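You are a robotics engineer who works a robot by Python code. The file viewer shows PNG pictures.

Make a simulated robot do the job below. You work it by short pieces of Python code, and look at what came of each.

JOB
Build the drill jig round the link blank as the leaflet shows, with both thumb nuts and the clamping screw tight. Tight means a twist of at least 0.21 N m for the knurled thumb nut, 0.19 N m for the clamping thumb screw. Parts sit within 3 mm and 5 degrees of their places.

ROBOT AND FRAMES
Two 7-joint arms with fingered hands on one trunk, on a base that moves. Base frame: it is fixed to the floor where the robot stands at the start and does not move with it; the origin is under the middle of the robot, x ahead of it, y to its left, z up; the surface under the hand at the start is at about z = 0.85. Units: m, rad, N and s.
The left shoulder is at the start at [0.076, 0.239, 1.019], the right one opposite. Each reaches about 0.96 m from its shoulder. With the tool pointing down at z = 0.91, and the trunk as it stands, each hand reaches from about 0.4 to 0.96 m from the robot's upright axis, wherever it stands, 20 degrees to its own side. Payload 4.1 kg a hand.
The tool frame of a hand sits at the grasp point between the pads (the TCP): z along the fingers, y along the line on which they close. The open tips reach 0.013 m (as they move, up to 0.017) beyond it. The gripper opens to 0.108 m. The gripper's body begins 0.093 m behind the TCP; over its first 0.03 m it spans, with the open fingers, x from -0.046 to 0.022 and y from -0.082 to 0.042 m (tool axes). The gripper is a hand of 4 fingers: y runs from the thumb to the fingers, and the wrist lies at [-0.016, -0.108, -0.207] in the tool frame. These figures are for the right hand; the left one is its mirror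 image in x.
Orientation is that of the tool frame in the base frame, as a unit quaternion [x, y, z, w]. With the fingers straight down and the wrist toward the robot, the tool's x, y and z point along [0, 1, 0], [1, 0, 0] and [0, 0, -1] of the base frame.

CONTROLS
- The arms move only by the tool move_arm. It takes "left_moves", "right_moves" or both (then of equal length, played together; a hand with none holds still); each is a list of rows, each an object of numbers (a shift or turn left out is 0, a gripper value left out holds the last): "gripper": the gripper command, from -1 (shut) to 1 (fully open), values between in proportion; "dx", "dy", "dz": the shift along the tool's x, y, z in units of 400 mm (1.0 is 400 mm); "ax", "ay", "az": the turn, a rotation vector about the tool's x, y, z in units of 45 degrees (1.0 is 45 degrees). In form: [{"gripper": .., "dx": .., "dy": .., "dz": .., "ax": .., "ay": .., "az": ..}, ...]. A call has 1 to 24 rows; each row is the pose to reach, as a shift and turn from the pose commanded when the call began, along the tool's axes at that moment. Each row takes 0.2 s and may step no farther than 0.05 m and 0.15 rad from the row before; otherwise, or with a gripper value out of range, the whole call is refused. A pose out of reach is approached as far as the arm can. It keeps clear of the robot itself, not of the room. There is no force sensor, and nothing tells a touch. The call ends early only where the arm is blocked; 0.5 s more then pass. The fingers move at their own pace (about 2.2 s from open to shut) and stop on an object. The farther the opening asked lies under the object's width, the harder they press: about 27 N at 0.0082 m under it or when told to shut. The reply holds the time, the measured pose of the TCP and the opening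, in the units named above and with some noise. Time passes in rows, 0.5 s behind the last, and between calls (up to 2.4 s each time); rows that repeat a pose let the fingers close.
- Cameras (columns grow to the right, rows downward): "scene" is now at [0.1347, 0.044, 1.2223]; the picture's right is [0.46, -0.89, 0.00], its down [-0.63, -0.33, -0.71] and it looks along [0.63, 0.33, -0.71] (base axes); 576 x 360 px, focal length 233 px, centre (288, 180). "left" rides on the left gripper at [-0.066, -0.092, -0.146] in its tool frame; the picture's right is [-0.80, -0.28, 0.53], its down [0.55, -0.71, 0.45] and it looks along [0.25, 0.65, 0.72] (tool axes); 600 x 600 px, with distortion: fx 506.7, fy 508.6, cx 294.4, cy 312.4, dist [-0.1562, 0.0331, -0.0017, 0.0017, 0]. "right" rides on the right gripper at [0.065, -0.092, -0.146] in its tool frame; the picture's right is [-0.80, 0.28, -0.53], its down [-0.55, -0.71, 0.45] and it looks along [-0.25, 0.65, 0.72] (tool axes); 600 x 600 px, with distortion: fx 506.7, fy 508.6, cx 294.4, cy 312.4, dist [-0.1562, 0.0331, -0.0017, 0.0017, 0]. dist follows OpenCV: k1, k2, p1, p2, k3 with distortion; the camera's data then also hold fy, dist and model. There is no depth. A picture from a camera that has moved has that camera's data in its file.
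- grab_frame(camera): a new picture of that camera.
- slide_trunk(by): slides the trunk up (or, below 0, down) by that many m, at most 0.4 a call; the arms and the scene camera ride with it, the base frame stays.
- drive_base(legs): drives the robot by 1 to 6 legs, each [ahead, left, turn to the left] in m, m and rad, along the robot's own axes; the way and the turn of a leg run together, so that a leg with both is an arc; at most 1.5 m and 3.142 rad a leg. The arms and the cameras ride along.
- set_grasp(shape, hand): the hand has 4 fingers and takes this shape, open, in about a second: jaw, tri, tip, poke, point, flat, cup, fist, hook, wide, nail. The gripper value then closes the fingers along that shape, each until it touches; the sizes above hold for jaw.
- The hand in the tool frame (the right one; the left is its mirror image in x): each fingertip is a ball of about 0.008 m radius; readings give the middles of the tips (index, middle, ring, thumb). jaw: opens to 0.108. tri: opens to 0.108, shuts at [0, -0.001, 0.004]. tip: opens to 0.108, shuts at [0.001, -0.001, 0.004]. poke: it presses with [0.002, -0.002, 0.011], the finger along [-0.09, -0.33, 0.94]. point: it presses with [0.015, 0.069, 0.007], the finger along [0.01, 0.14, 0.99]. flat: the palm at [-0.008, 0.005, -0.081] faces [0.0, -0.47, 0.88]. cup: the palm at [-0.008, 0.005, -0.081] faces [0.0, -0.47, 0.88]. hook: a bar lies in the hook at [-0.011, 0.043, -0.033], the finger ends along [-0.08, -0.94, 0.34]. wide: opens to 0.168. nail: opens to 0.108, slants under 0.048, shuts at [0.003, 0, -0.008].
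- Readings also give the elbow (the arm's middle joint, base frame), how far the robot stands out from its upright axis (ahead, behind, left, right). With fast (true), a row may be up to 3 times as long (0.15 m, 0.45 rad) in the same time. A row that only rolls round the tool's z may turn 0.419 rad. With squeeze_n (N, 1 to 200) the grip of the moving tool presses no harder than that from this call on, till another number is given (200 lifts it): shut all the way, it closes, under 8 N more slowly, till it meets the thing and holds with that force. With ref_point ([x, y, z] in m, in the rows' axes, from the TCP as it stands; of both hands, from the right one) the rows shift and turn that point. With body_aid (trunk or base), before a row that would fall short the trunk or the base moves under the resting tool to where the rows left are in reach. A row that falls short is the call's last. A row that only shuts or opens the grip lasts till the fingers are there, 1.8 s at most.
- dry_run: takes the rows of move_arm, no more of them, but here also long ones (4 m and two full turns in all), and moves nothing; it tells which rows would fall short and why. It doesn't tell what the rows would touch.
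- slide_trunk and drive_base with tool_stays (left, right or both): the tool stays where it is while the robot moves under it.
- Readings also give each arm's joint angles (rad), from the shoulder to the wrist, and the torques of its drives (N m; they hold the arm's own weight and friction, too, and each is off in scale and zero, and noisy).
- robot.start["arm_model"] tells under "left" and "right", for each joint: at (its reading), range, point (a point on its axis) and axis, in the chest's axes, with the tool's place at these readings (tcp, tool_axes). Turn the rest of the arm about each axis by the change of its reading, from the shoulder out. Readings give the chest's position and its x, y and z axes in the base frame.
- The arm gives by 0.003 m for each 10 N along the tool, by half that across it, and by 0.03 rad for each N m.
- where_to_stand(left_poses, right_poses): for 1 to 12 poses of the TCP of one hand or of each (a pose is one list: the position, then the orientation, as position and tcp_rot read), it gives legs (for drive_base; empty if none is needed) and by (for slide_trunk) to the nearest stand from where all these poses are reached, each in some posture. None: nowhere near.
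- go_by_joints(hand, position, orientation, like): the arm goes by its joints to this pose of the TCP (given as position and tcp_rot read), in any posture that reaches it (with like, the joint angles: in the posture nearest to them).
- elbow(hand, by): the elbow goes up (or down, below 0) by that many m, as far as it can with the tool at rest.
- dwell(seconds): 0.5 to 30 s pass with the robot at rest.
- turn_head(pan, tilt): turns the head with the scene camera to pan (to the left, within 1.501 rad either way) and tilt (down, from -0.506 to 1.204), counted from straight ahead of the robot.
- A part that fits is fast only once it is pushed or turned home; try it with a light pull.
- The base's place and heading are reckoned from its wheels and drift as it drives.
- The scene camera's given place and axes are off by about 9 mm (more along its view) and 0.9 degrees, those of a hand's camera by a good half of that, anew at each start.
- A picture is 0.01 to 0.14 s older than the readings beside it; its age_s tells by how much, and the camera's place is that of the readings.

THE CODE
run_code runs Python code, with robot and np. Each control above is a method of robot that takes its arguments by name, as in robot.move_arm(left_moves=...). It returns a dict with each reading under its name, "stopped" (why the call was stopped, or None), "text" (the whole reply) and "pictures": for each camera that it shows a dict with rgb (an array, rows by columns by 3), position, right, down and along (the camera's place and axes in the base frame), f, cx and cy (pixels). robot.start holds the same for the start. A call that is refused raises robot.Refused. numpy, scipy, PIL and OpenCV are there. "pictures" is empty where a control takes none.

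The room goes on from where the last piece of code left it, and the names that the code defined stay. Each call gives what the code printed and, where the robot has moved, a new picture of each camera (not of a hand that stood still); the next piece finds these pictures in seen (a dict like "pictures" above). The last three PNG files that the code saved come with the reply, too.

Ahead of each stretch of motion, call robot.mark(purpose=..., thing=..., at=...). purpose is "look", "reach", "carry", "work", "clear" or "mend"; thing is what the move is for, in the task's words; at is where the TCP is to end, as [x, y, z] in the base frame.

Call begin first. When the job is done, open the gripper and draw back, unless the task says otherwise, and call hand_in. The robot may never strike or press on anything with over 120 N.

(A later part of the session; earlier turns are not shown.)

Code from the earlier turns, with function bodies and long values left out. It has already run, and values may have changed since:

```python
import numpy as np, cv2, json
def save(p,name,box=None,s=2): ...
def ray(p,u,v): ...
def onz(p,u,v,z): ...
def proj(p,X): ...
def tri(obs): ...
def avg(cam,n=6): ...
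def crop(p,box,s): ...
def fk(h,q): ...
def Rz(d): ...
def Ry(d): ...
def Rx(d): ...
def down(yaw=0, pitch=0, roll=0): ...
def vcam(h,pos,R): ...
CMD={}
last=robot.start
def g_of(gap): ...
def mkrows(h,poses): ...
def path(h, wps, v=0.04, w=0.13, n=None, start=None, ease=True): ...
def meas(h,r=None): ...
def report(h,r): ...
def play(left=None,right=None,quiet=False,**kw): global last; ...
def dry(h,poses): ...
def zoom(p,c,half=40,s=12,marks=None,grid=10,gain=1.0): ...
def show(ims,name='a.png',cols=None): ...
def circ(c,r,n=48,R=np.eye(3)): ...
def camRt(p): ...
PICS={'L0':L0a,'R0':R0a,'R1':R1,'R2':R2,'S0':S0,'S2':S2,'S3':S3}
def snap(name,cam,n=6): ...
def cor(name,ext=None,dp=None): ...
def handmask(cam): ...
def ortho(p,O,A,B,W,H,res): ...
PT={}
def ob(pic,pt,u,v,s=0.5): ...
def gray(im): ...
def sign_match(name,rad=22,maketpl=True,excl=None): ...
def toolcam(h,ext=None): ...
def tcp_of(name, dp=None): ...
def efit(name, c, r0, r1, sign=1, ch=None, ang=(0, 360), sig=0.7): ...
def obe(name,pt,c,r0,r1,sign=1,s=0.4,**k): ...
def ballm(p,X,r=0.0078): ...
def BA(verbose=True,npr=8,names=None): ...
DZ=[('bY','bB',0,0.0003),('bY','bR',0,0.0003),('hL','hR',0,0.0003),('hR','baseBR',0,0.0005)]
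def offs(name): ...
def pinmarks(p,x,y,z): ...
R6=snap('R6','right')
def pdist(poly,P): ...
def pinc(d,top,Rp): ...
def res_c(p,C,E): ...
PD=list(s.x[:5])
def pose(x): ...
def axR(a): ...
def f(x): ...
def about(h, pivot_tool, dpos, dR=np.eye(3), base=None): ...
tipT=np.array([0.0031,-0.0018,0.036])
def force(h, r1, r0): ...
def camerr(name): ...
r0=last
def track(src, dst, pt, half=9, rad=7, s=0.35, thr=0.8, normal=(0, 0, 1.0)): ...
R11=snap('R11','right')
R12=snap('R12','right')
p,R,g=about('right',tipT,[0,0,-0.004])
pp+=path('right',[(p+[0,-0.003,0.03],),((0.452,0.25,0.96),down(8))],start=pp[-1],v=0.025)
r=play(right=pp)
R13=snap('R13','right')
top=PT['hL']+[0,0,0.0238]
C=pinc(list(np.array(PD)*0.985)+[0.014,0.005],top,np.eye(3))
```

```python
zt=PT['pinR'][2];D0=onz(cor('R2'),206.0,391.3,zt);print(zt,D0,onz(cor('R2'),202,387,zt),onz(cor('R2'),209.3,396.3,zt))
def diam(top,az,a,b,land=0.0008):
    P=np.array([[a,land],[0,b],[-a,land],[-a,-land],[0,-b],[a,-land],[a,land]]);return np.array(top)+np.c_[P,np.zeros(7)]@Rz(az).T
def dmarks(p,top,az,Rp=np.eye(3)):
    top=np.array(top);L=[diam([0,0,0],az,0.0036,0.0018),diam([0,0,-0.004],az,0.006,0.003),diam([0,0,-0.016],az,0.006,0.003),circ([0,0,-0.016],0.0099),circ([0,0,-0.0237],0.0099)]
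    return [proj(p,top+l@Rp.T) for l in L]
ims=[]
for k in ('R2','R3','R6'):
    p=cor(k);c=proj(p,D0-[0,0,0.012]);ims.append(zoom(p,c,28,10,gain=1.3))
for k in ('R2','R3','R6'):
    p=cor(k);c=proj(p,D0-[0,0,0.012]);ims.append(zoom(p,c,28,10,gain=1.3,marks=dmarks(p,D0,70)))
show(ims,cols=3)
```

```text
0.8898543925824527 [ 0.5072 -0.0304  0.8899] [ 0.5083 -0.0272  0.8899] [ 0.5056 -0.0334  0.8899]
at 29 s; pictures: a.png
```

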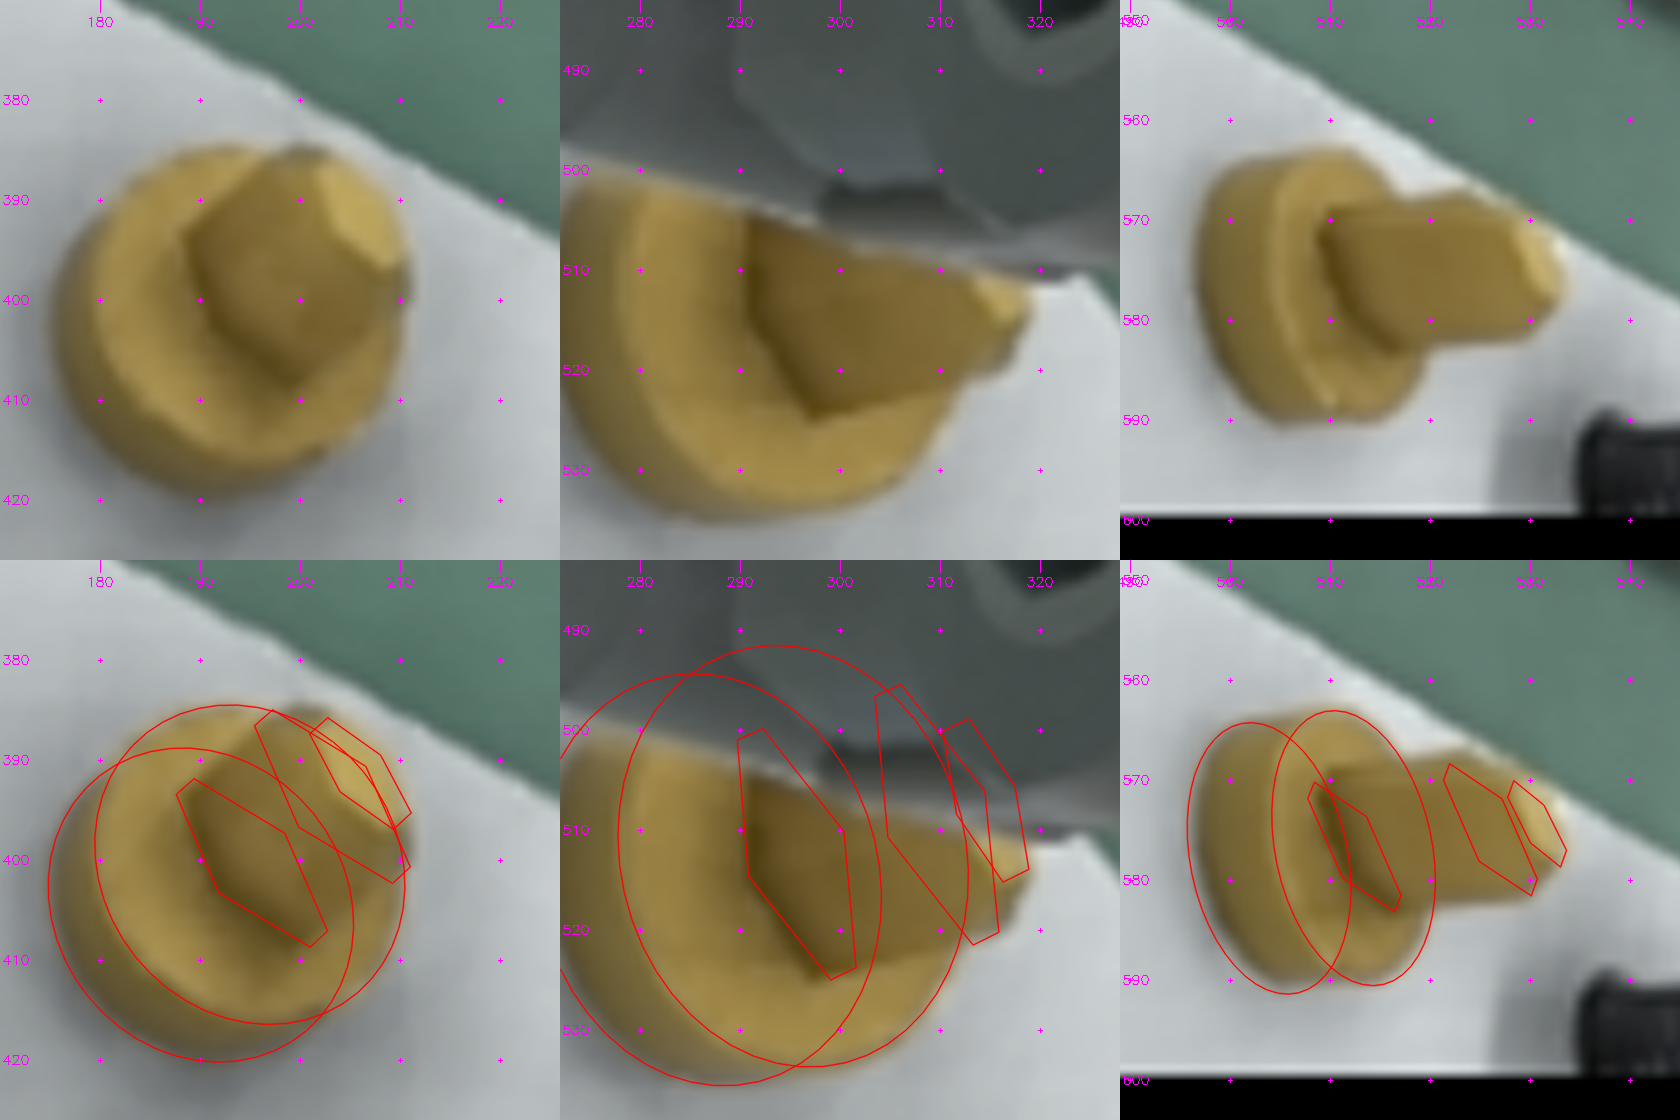

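```python
Rg=down(42,0,-12)
pp=path('right',[((0.47,0.11,0.985),down(25,0,-6),g_of(0.06)),(D0+[0.002,0.002,0.03],Rg,g_of(0.032))],start=[CMD['right'][0],CMD['right'][1],1.0],v=0.035)
dry('right',pp)
dry('right',[(PT['hR']+[0,0,0.01],down(-18,0,-12),0)])
robot.mark(purpose="reach",thing="diamond locating pin",at=list(D0-[0,0,0.016]))
r=robot.set_grasp(shape='nail',hand='right');print(r['right_fingertips']);CMD['right'][2]=1.0
r=play(right=pp);print(r['right_fingertips'])
R14=snap('R14','right');S9=snap('S9','scene');print(sign_match('R14'),sign_match('S9'))
save(R14,'a.png',None,2.5)
```

```text
every row is in reach
right fingertips at the last pose, as now bent (base frame): [[0.518, -0.011, 0.913], [0.531, -0.023, 0.918], [0.512, -0.046, 0.985], [0.493, -0.046, 0.917]]
every row is in reach
right fingertips at the last pose, as now bent (base frame): [[0.474, 0.154, 0.874], [0.469, 0.137, 0.879], [0.44, 0.142, 0.945], [0.431, 0.158, 0.878]]
[[-0.0001, 0.0607, 0.0028], [-0.0088, -0.0045, -0.0472], [-0.0276, -0.008, -0.0594], [-0.0069, -0.0598, 0.0017]]
right t 32.1 pos [ 0.5101 -0.03    0.9216] err mm [ 0.9 -1.6  1.7] rot err deg [-0.  -0.2  0.2] gap 0.035 
   q [1.677, 0.944, -1.199, 2.093, -1.857, 1.278, -2.346] tau [21.65, 6.57, 13.98, -3.49, 0.05, -0.77, 0.3] stopped None
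[[0.0013, 0.0233, -0.0075], [-0.0099, -0.0049, -0.0512], [-0.0276, -0.008, -0.0594], [-0.0012, -0.0267, -0.0092]]
6 16
at 32 s; pictures: scene, right, a.png
```

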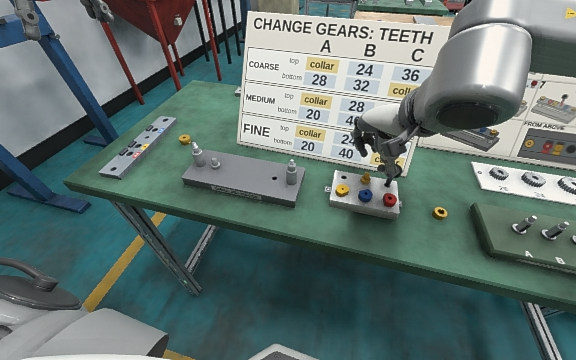

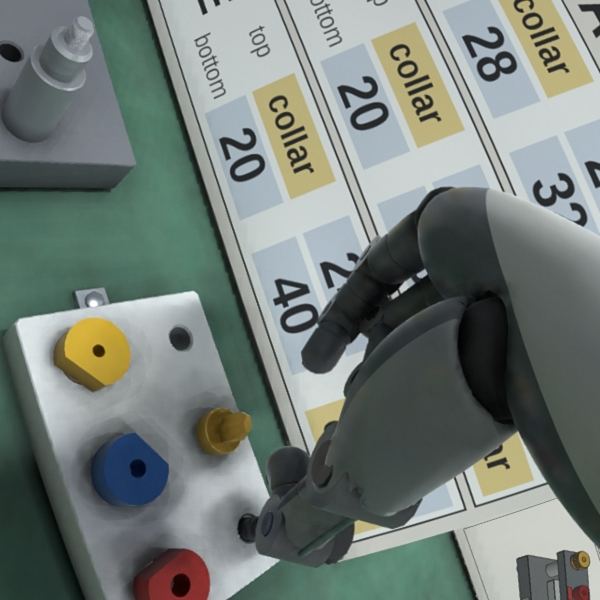

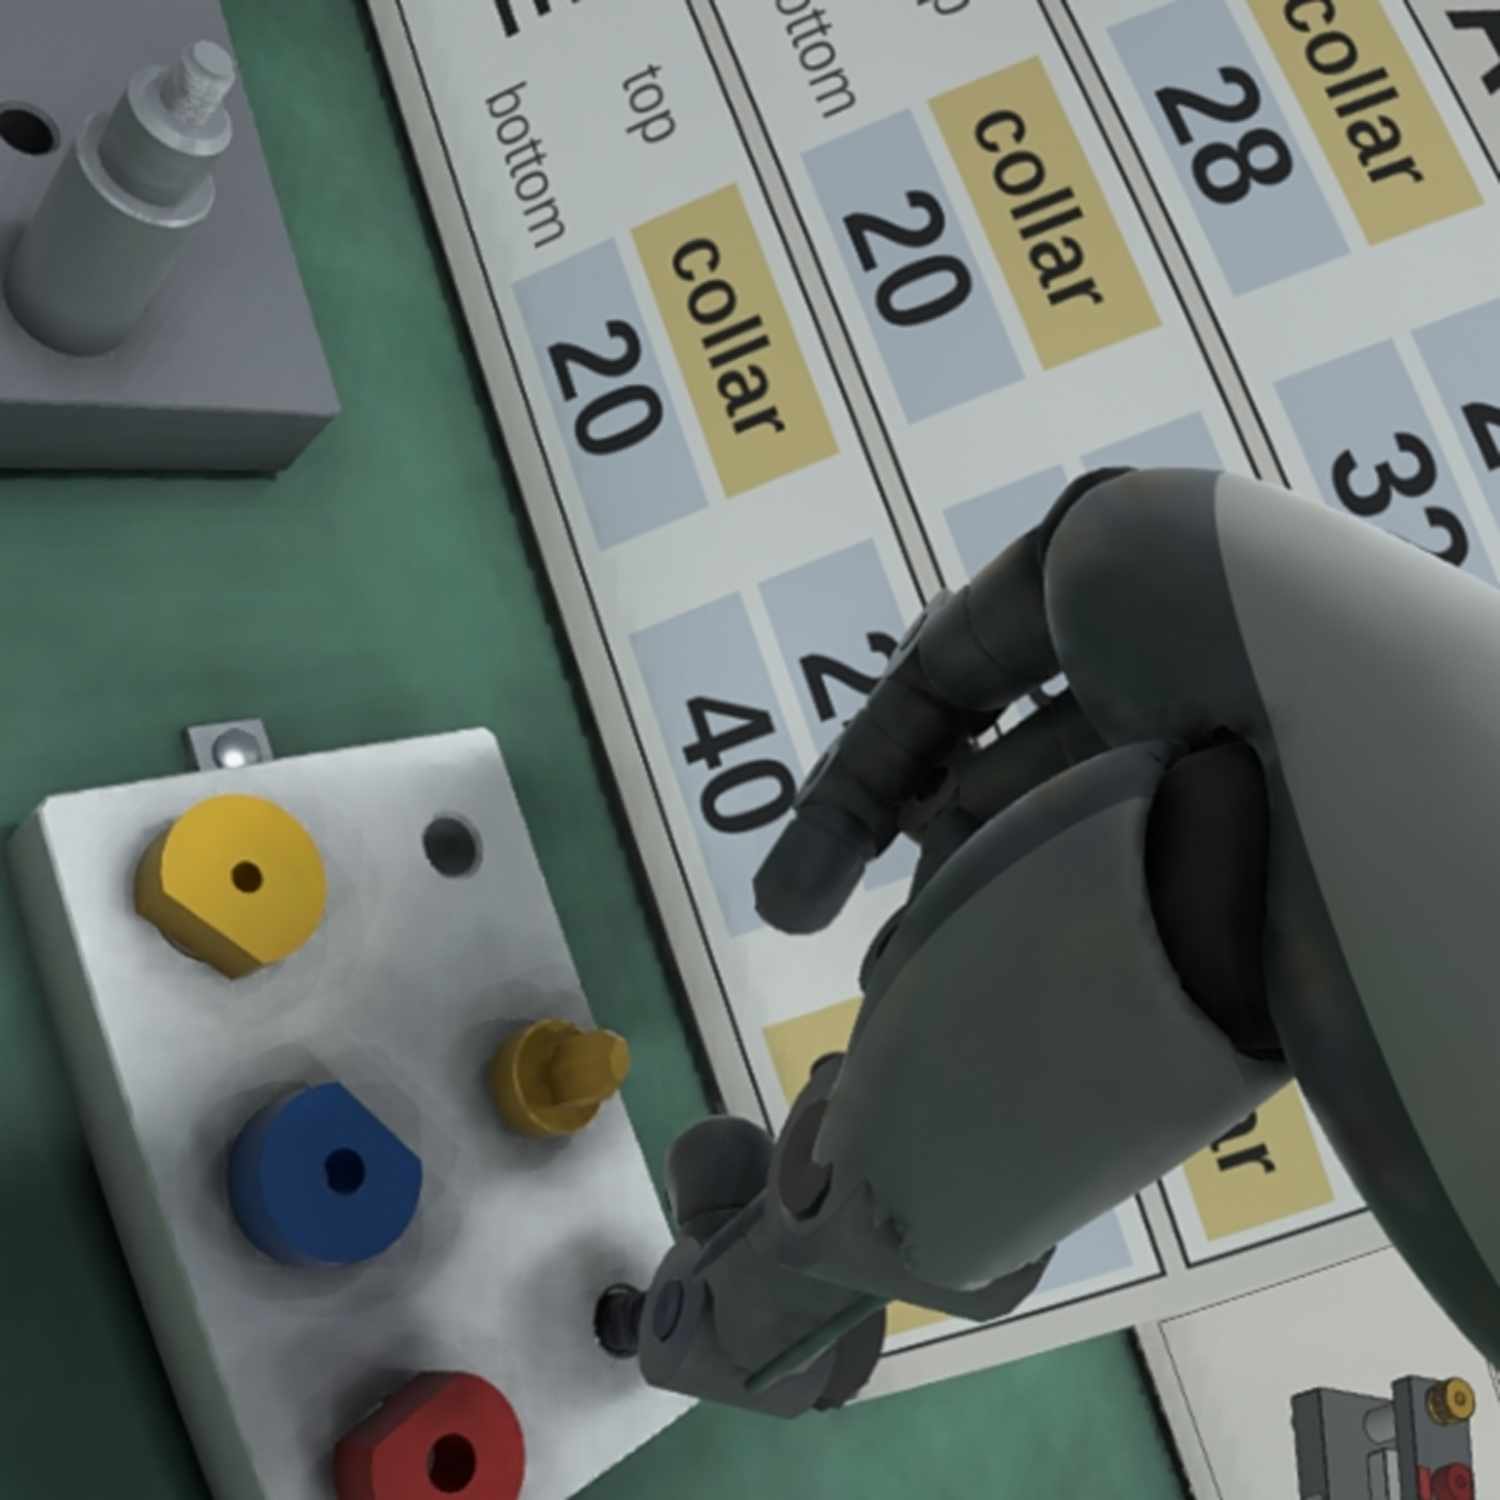

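```python
obe('R14','bY',(98.6,350.5),3,10);obe('R14','bB',(137.6,468),4,12);obe('R14','bR',(180.5,585),5,13,s=0.6)
ob('R14','postR',82.8,23.5,1.0)
ims=[zoom(R14,(181,338),22,13),zoom(R6,(465,554),22,13),zoom(R14,(82,30),22,13),zoom(R14,(225,430),36,8,gain=1.3),zoom(R14,(305,440),96,3,gain=1.5,grid=20,marks=[ballm(toolcam('right'),np.array(x),0.007) for x in last['right_fingertips']]),zoom(S9,(380,160),36,8,gain=1.3)]
show(ims,cols=3)
```

```text
R14 bY [ 98.31 350.44] [ 11.5  12.9 140.1]
R14 bB [137.31 468.02] [ 16.2  18.3 175.3]
R14 bR [180.15 584.91] [19.1 23.8  9.2]
at 32 s; pictures: a.png
```

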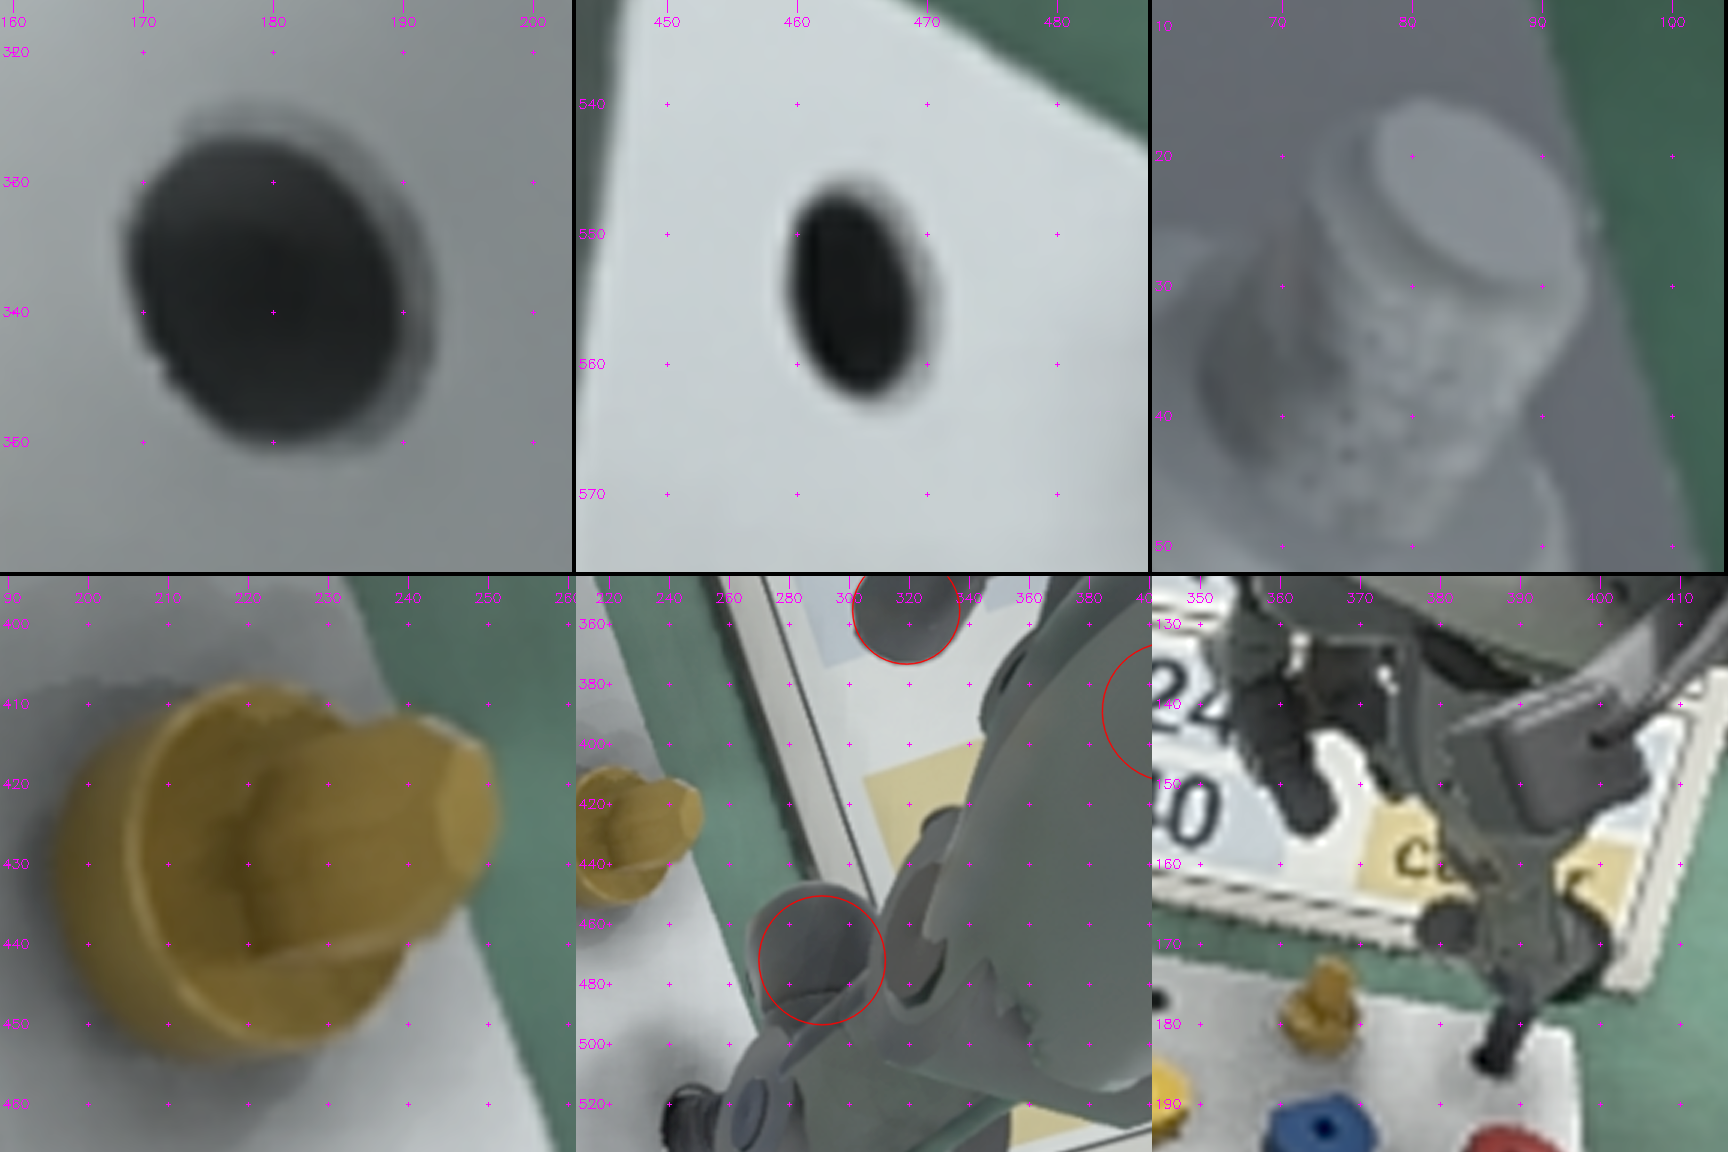

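```python
ob('R14','postR',84.8,22.8,0.6);ob('R14','rk',180.4,337.6,0.4);ob('R6','rk',464.9,554.3,0.4)
ob('R14','pinD',247,423.8,0.6);ob('R2','pinD',206,391.3,0.6);ob('R6','pinD',530.7,574.2,0.6)
DZ+=[('pinD','pinR',0,0.0003),('pinD','rk',0.0237,0.0005)]
BA(names=['hL','hR','postL','postR','pinR','pinD','rk','bY','bB','bR'],npr=2);print(camerr('R14'))
tc=toolcam('right');o,d=ray(tc,267,524)
for x in (0.007,0.010,0.012): print(o+d*(x-o[0])/d[0])
t,R=tcp_of('R14')
o,d=ray(cor('S9'),388.5,172);o=R.T@(o-t);d=R.T@d
for x in (0.0,-0.003): print(o+d*(x-o[0])/d[0])
p=cor('R14');show([zoom(p,(225,430),36,12,gain=1.3,marks=dmarks(p,PT['pinD'],63))])
```

```text
left ext [-6.1  4.6  1.9  2.5  0.1  3.5] sd [3.7 4.1 4.3 2.2 2.  2.1]
right ext [-1.6  9.   6.6 -1.5 -1.5 -8.2] sd [2.1 1.6 1.1 0.5 0.6 0.8]
scene ext [ 0.4  3.7 -6.8 -0.8  5.3 -9.6] sd [2.1 1.6 1.2 0.9 1.2 0.8]
R14 12 rms 0.08 dp [ 0.2  0.5 -0.   0.1  0.  -0.1] []
S9 16 rms 0.03 dp [ 0.1  0.3 -0.   0.1 -0.   0. ] []
hL [0.4461 0.2904 0.8707] [0.7 0.5 0.8]
hR [0.4526 0.1545 0.8706] [0.6 0.5 0.7]
postL [0.4439 0.3273 0.931 ] [0.7 0.4 0.8]
postR [0.4538 0.1177 0.9303] [0.6 0.4 0.7]
pinR [0.5055 0.0148 0.8901] [0.8 0.4 0.9]
pinD [ 0.5072 -0.0303  0.8901] [0.8 0.5 0.9]
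rk [0.5052 0.0151 0.8665] [0.8 0.5 0.9]
bY [0.4565 0.0126 0.8814] [0.7 0.4 0.9]
bB [ 0.4587 -0.0324  0.8814] [0.8 0.5 0.9]
bR [ 0.4606 -0.0772  0.8814] [0.8 0.5 0.9]
[-2.4 -2.7 -0.9]
[ 0.007  -0.0505 -0.0213]
[ 0.01   -0.0528 -0.0276]
[ 0.012  -0.0542 -0.0318]
[ 0.     -0.0453 -0.0161]
[-0.003  -0.0427 -0.0116]
at 32 s; pictures: a.png
```

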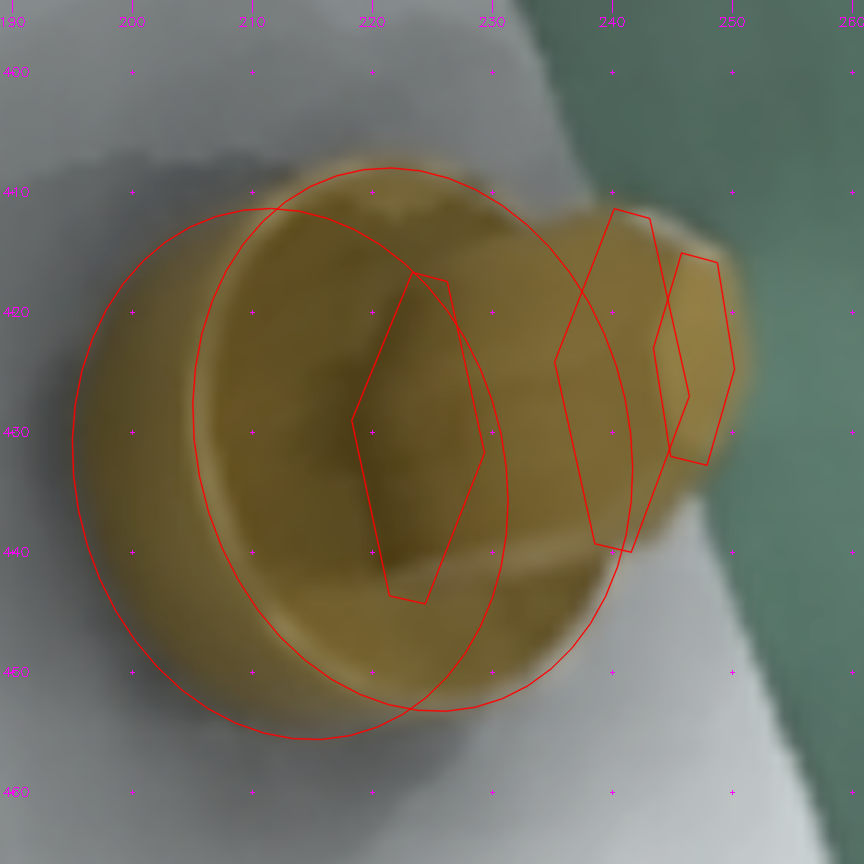

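```python
def knuckle(y,z,r=0.0085,x0=-0.013,x1=0.009):
    th=np.linspace(0,2*np.pi,25);return [np.stack([x+0*th,y+r*np.cos(th),z+r*np.sin(th)],1) for x in (x0,x1)]
t,R=tcp_of('R14');K=knuckle(-0.052,-0.025)
zb=PT['bY'][2];FL={}
for k,a,b in (('bY',(64,356),(106,386)),('bB',(135,433),(168,464)),('bR',(149,584),(178,549))):
    A,B=onz(cor('R14'),*a,zb),onz(cor('R14'),*b,zb);n=(A+B)/2-PT[k];e=(B-A)/np.linalg.norm(B-A);n=n-e*(n@e);FL[k]=np.degrees(np.arctan2(n[1],n[0]))
    print(k,'flat faces',FL[k],'dist',np.linalg.norm(n),'r',np.linalg.norm(A-PT[k]),np.linalg.norm(B-PT[k]))
def bush(top,az,r=0.0145,f=0.010):
    a0=np.arccos(f/r);th=np.linspace(a0,2*np.pi-a0,50);P=np.stack([r*np.cos(th),r*np.sin(th),0*th],1);P=np.vstack([P,np.linspace(P[-1],P[0],12)]);return np.array(top)+P@Rz(az).T
p=cor('R14')
show([zoom(R14,(290,510),70,6,gain=1.6,marks=[proj(toolcam('right'),k) for k in K]),zoom(S9,(385,165),21,20,gain=1.5,marks=[proj(cor('S9'),t+k@R.T) for k in K]),zoom(R14,(130,460),140,3,grid=20,marks=[proj(p,bush(PT[k],FL[k])) for k in FL])],cols=2)
```

```text
bY flat faces -137.0019037861369 dist 0.009747087682369846 r 0.01339307968188896 0.01348526454227888
bB flat faces 32.79187670244107 dist 0.009291392409528573 r 0.012687658928802767 0.012874446522584078
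bR flat faces 112.7768800868866 dist 0.009625162951986404 r 0.012638973433008202 0.01263856270760251
at 32 s; pictures: a.png
```

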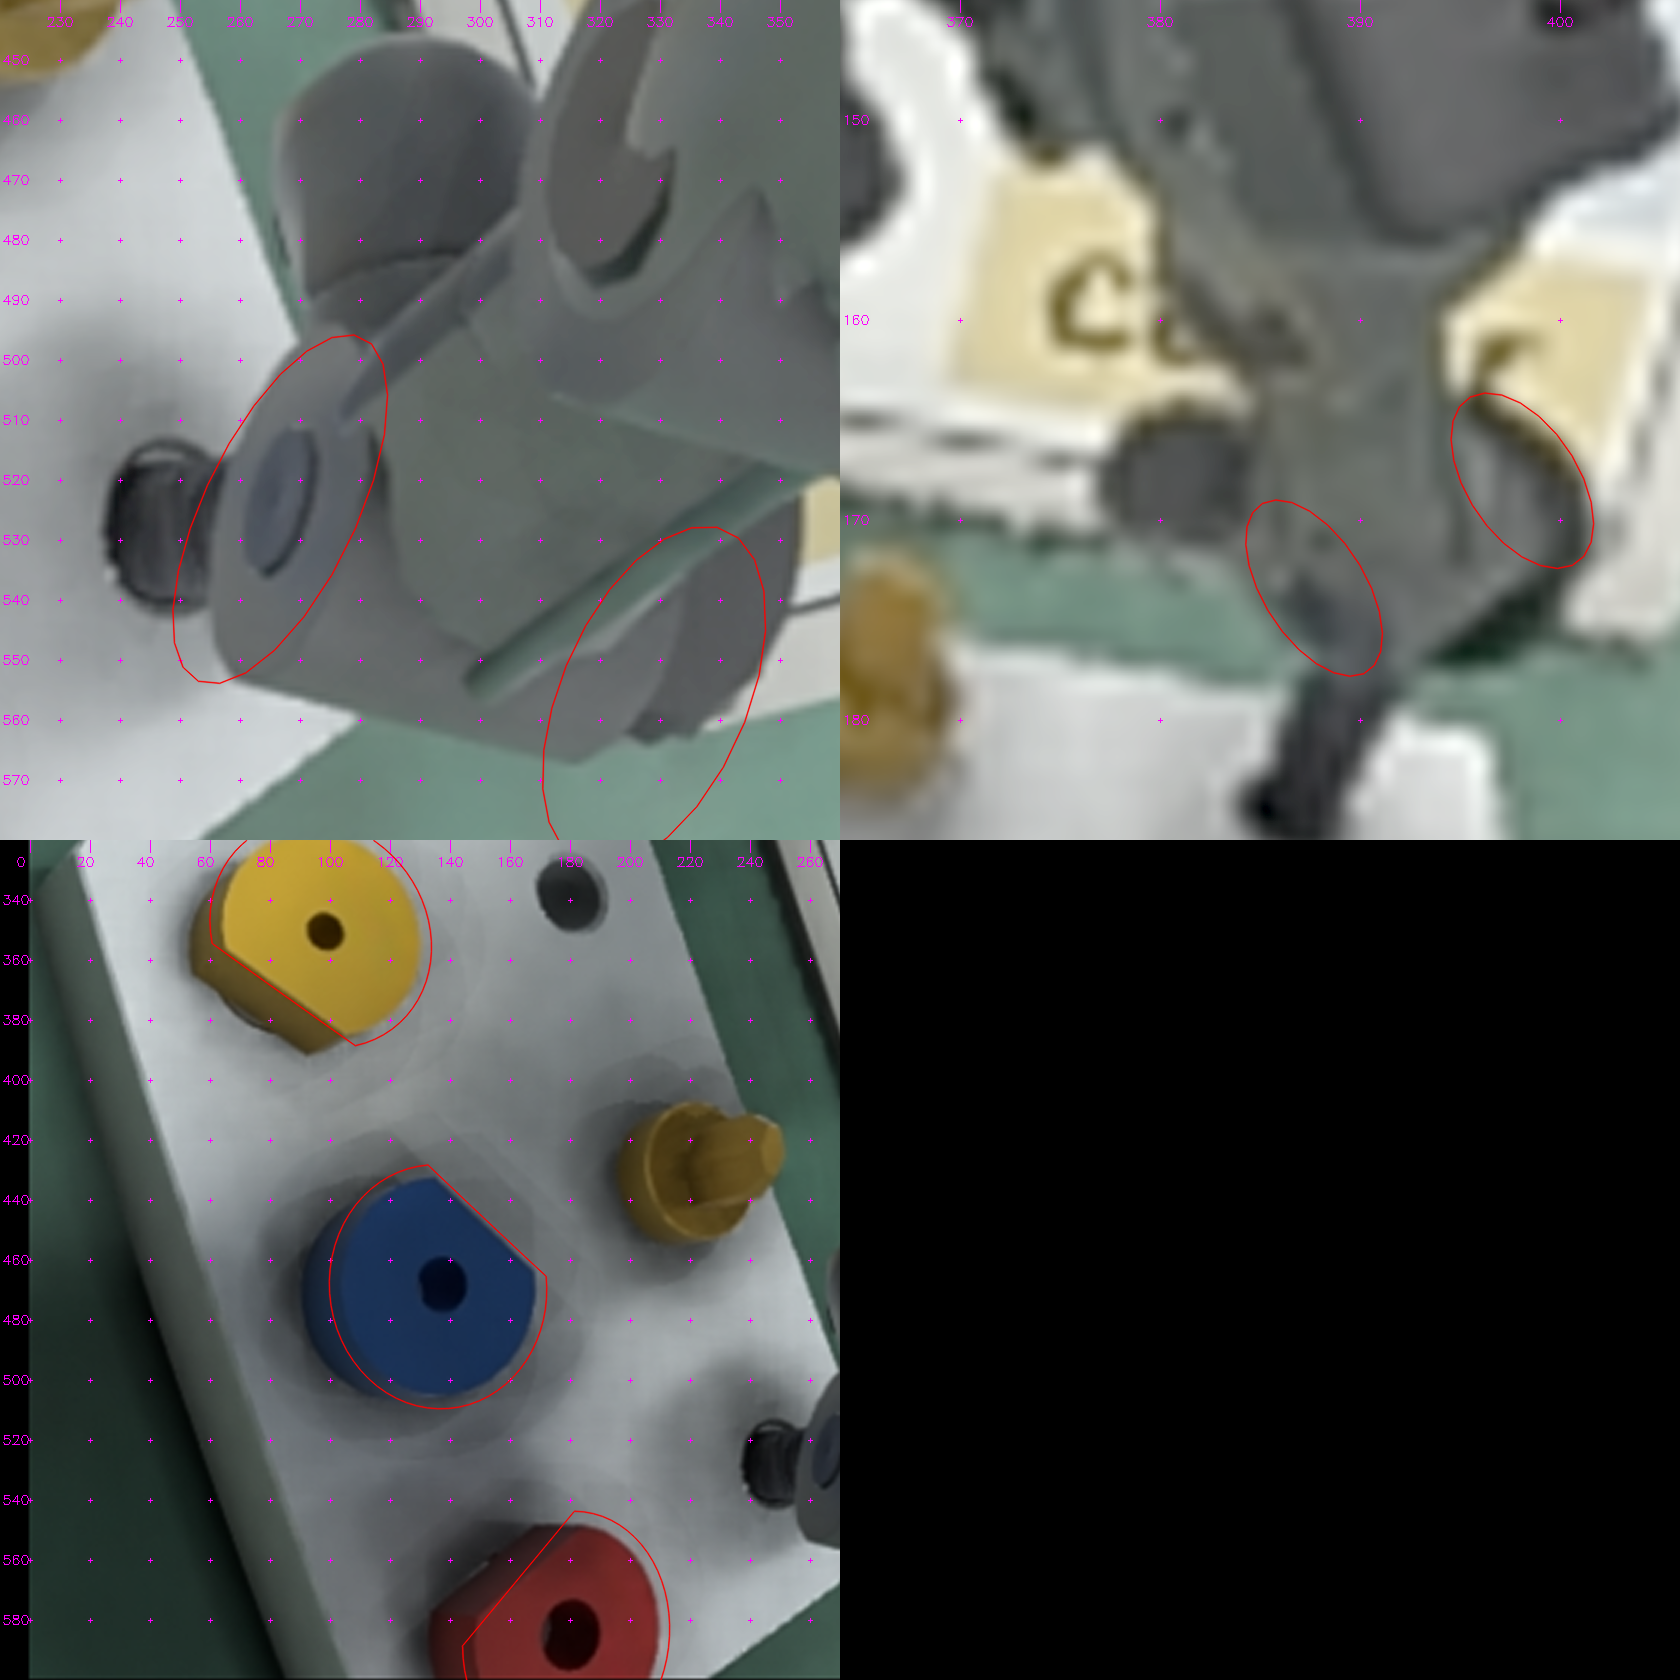

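```python
pinchT=np.array([0.0005,-0.001,-0.008])
Rg=down(42,0,-10)
ctr=np.array([*PT['pinD'][:2],PT['rk'][2]+0.0075])
tgt=ctr-Rg@pinchT+offs('R14');print(tgt,CMD['right'][0])
r0=last
pp=path('right',[(tgt+[0,0,0.03],Rg,g_of(0.028)),(tgt,)],v=0.012)
r=play(right=pp);print(r['right_fingertips'],force('right',r,r0))
R15=snap('R15','right');S10=snap('S10','scene');print(sign_match('R15'),[(k,track('R14','R15',k,half=11)) for k in ('bY','bB','rk','pinD')]);BA(verbose=False);print(camerr('R15'))
t,R=tcp_of('R15');print('collar centre in tool',R.T@(ctr-t))
p=cor('R15');show([zoom(p,(295,440),110,4,gain=1.5,grid=20,marks=dmarks(p,PT['pinD'],63)),zoom(S10,(375,175),40,11,gain=1.4)])
```

```text
[ 0.5115 -0.0284  0.8671] [ 0.5092 -0.0284  0.9199]
right t 33.6 pos [ 0.512  -0.0278  0.8732] err mm [0.5 0.6 6.1] rot err deg [ 0.1 -0.4  0.2] gap 0.0293 
   q [1.588, 0.923, -1.236, 2.11, -1.96, 1.222, -2.302] tau [15.81, 5.11, 8.26, -1.09, 0.74, -0.4, 0.2] stopped None
[[0.0026, 0.0207, -0.0069], [-0.0099, -0.0049, -0.0512], [-0.0275, -0.009, -0.0588], [0.0003, -0.0217, -0.0098]] [ 0.9 -1.  14. ]
3 [('bY', (array([-4.2, -6.2]), 0.99)), ('bB', (array([-4.5, -5.5]), 0.97)), ('rk', (array([-3.2, -6. ]), 0.97)), ('pinD', None)]
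[-2.  -0.3  3.6]
collar centre in tool [-0.0002 -0.0028 -0.0033]
at 34 s; pictures: scene, right, a.png
```

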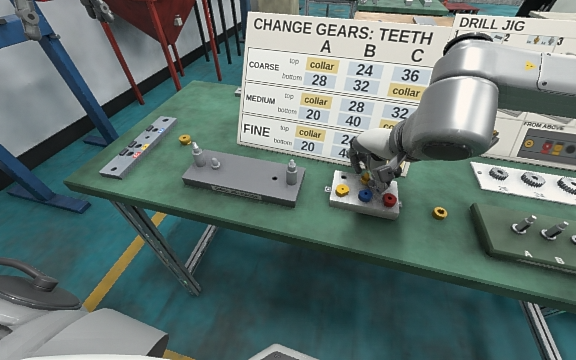

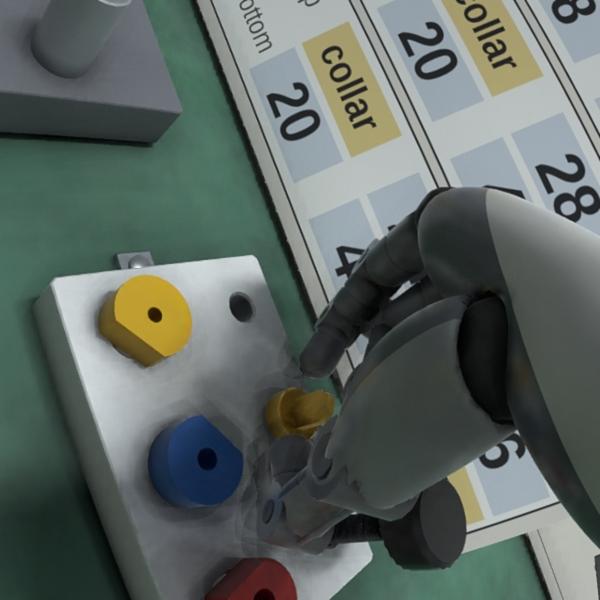

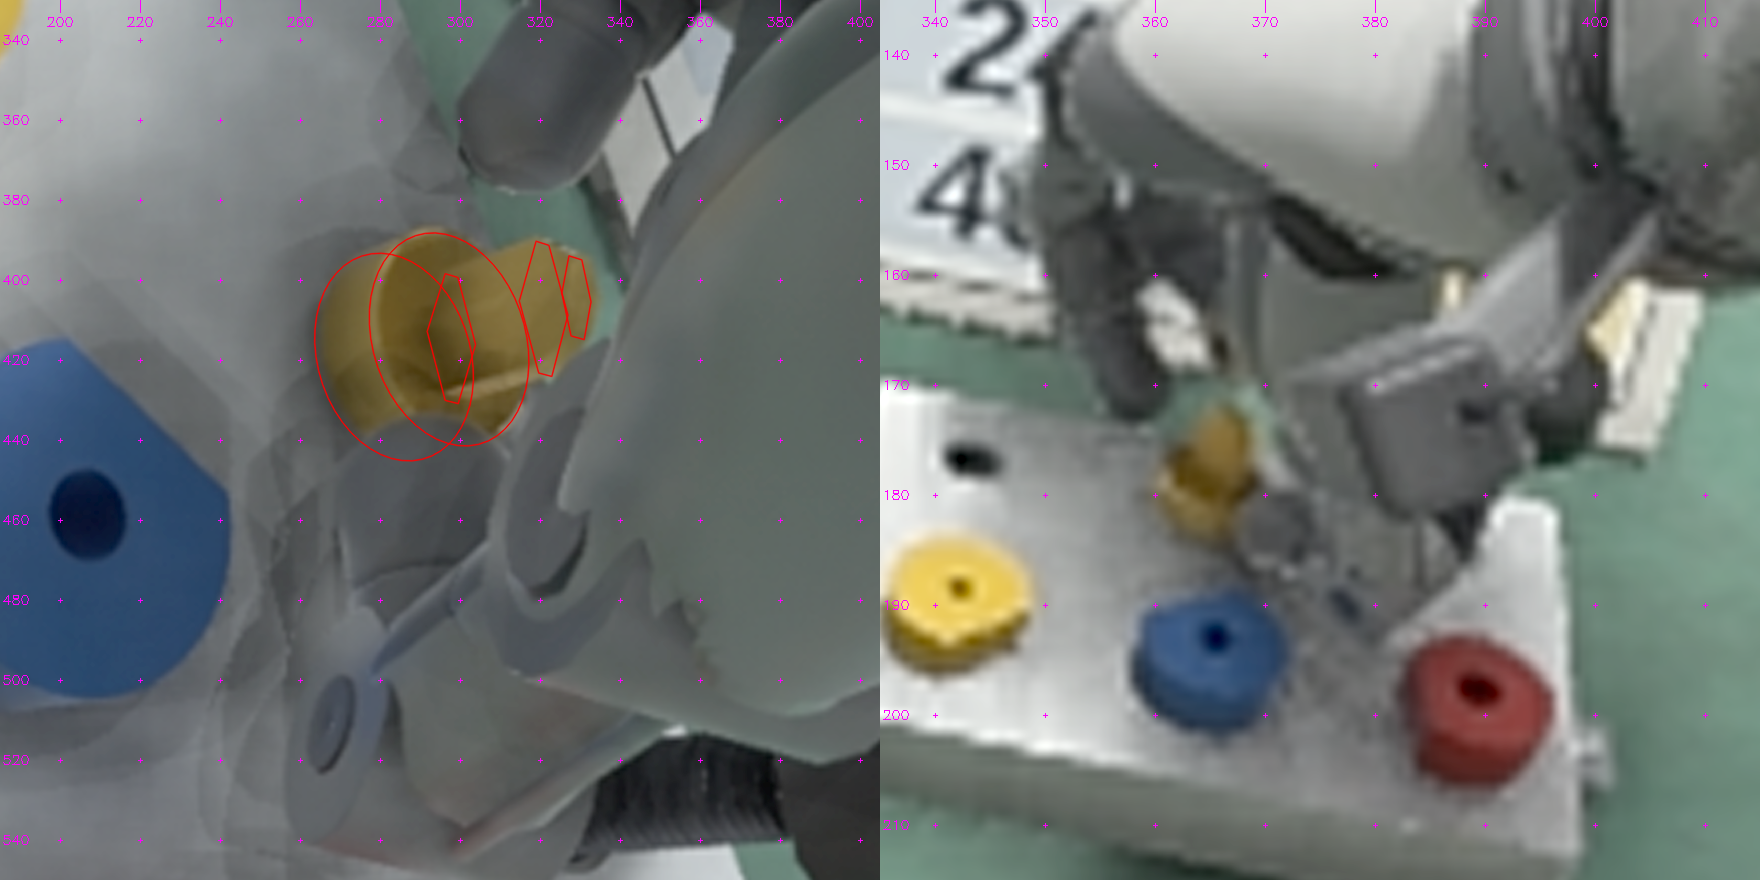

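```python
X,e=tri([(cor('R2'),295,413),(cor('R3'),414.5,573),(cor('S2'),246.2,223.8)]);print('screw top',X,e);PT['scr']=X
t,R=tcp_of('R15');print('in tool',R.T@(X-t),R.T@(X-[0,0,0.014]-t),'red',R.T@(PT['bR']-t),'blue',R.T@(PT['bB']-t))
def wrench(h,r1,r0):
    f,Rf,pts,axs=fk(h,r1[h+'_joint angles']);C=np.array(r1['chest axes']).T
    J=np.array([np.r_[np.cross(a,f-p),a] for a,p in zip(axs,pts)]);d=np.array(r1[h+'_joint torques'])-r0[h+'_joint torques']
    w=1/np.array([0.7,0.7,0.6,0.35,0.1,0.1,0.05]);A=np.vstack([J*w[:,None],np.diag([1/10,1/10,1/50,1/1.,1/1.,1/0.5])])
    F=np.linalg.lstsq(A,np.r_[d*w,np.zeros(6)],rcond=None)[0];return -C@F[:3],-C@F[3:]
F,M=wrench('right',last,r0);print(F,M,'tool',R.T@F,R.T@M,'point',R.T@np.cross(F,M)/(F@F))
p=cor('R15');sm=[proj(p,circ(X,0.013)),proj(p,circ(X-[0,0,0.014],0.013))]
ps=cor('S10');sm2=[proj(ps,circ(X,0.013)),proj(ps,circ(X-[0,0,0.014],0.013))]
show([zoom(p,(400,510),90,5,gain=1.7,grid=20,marks=sm),zoom(S10,(390,170),25,18,gain=1.6,marks=sm2)])
```

```text
screw top [ 0.5102 -0.0761  0.9136] [array([-0.6,  0.4]), array([-0.4, -0.2]), array([ 0.1, -0.3])]
in tool [-0.0427 -0.0308 -0.0362] [-0.0403 -0.0309 -0.0224] red [-0.0046 -0.0691 -0.0112] blue [ 0.0295 -0.0406 -0.017 ]
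[ 2.7302  1.841  14.5414] [-0.6416  0.5404 -0.2791] tool [ -2.9964   3.3786 -14.2092] [ 0.8667 -0.1185  0.1279] point [-0.0056 -0.0537 -0.0116]
at 34 s; pictures: a.png
```

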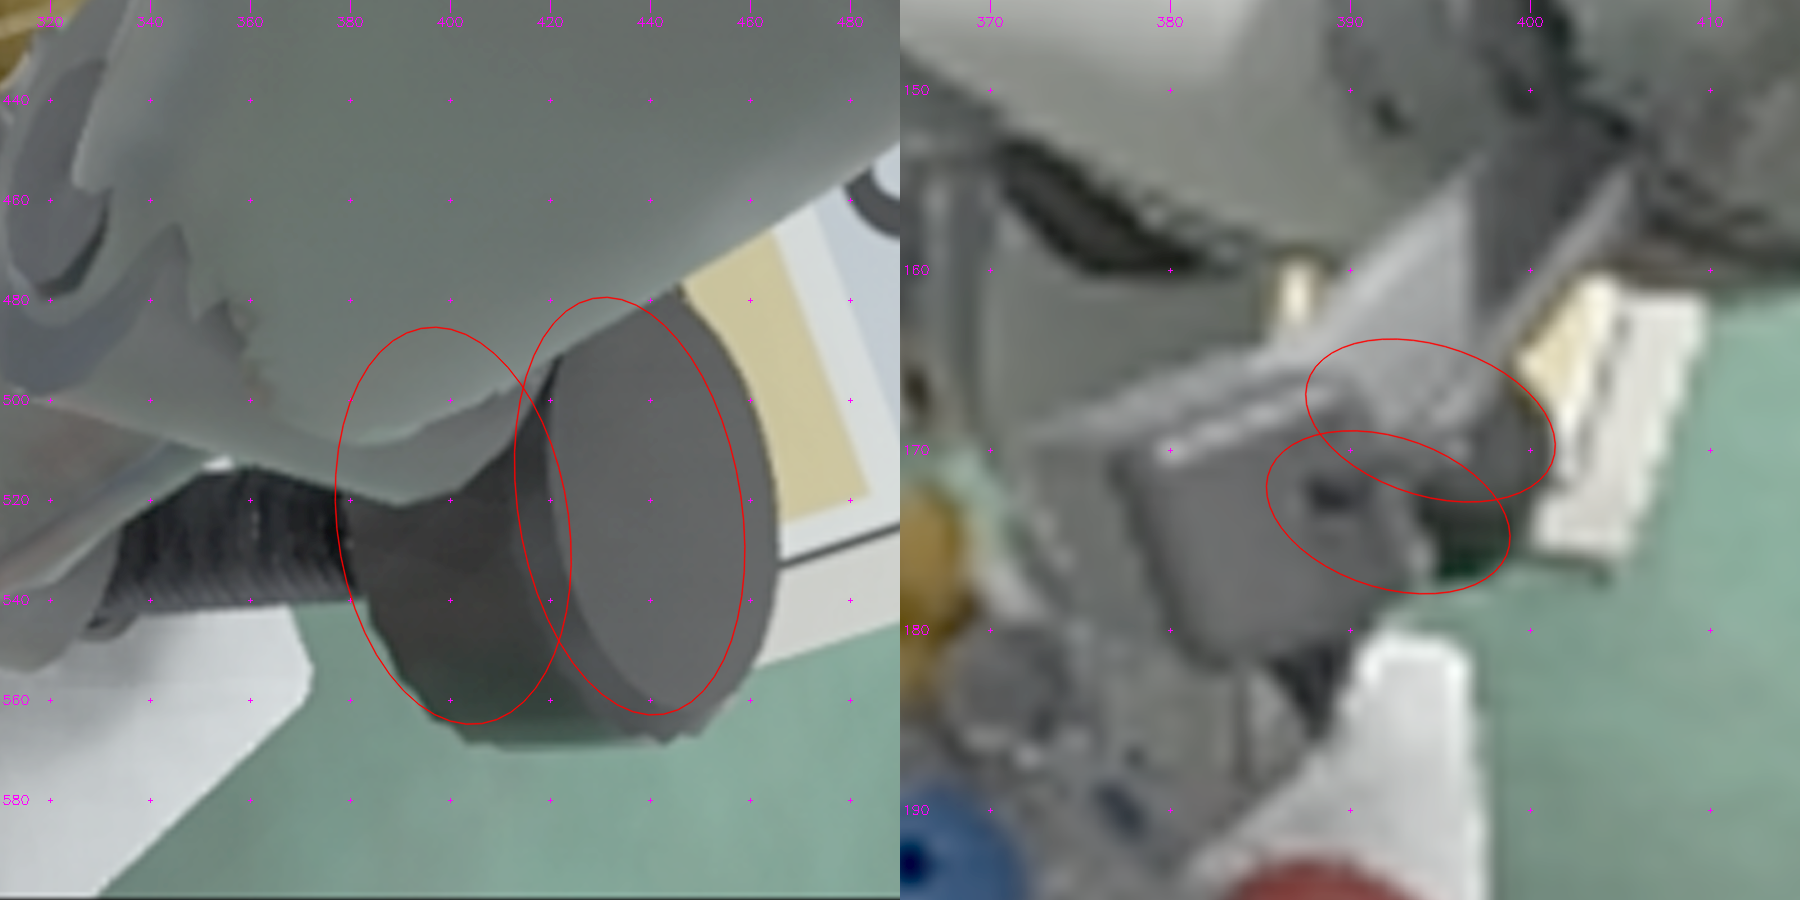

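```python
def stretch(im):
    lo,hi=np.percentile(im,[1,99]);return np.clip((im.astype(float)-lo)/(hi-lo)*255,0,255).astype(np.uint8)
R15b=avg('right',20);S10b=avg('scene',20)
t,R=tcp_of('R15');t9,R9_=tcp_of('R14')
f15=np.array(last['right_fingertips']);f14=np.array(PICS['R14']['r']['right_fingertips'])
show([stretch(zoom(R15b,(285,455),45,10,grid=0)),stretch(zoom(S10b,(372,184),15,30,grid=0,marks=[ballm(cor('S10'),t+R@f15[3],0.008),ballm(cor('S10'),t+R@f15[0],0.008)])),stretch(zoom(R14,(285,470),45,10,grid=0)),stretch(zoom(S9,(376,163),18,25,grid=0,marks=[ballm(cor('S9'),t9+R9_@f14[3],0.008),ballm(cor('S9'),t9+R9_@f14[0],0.008)]))],cols=2)
```

```text
at 34 s; pictures: a.png
```

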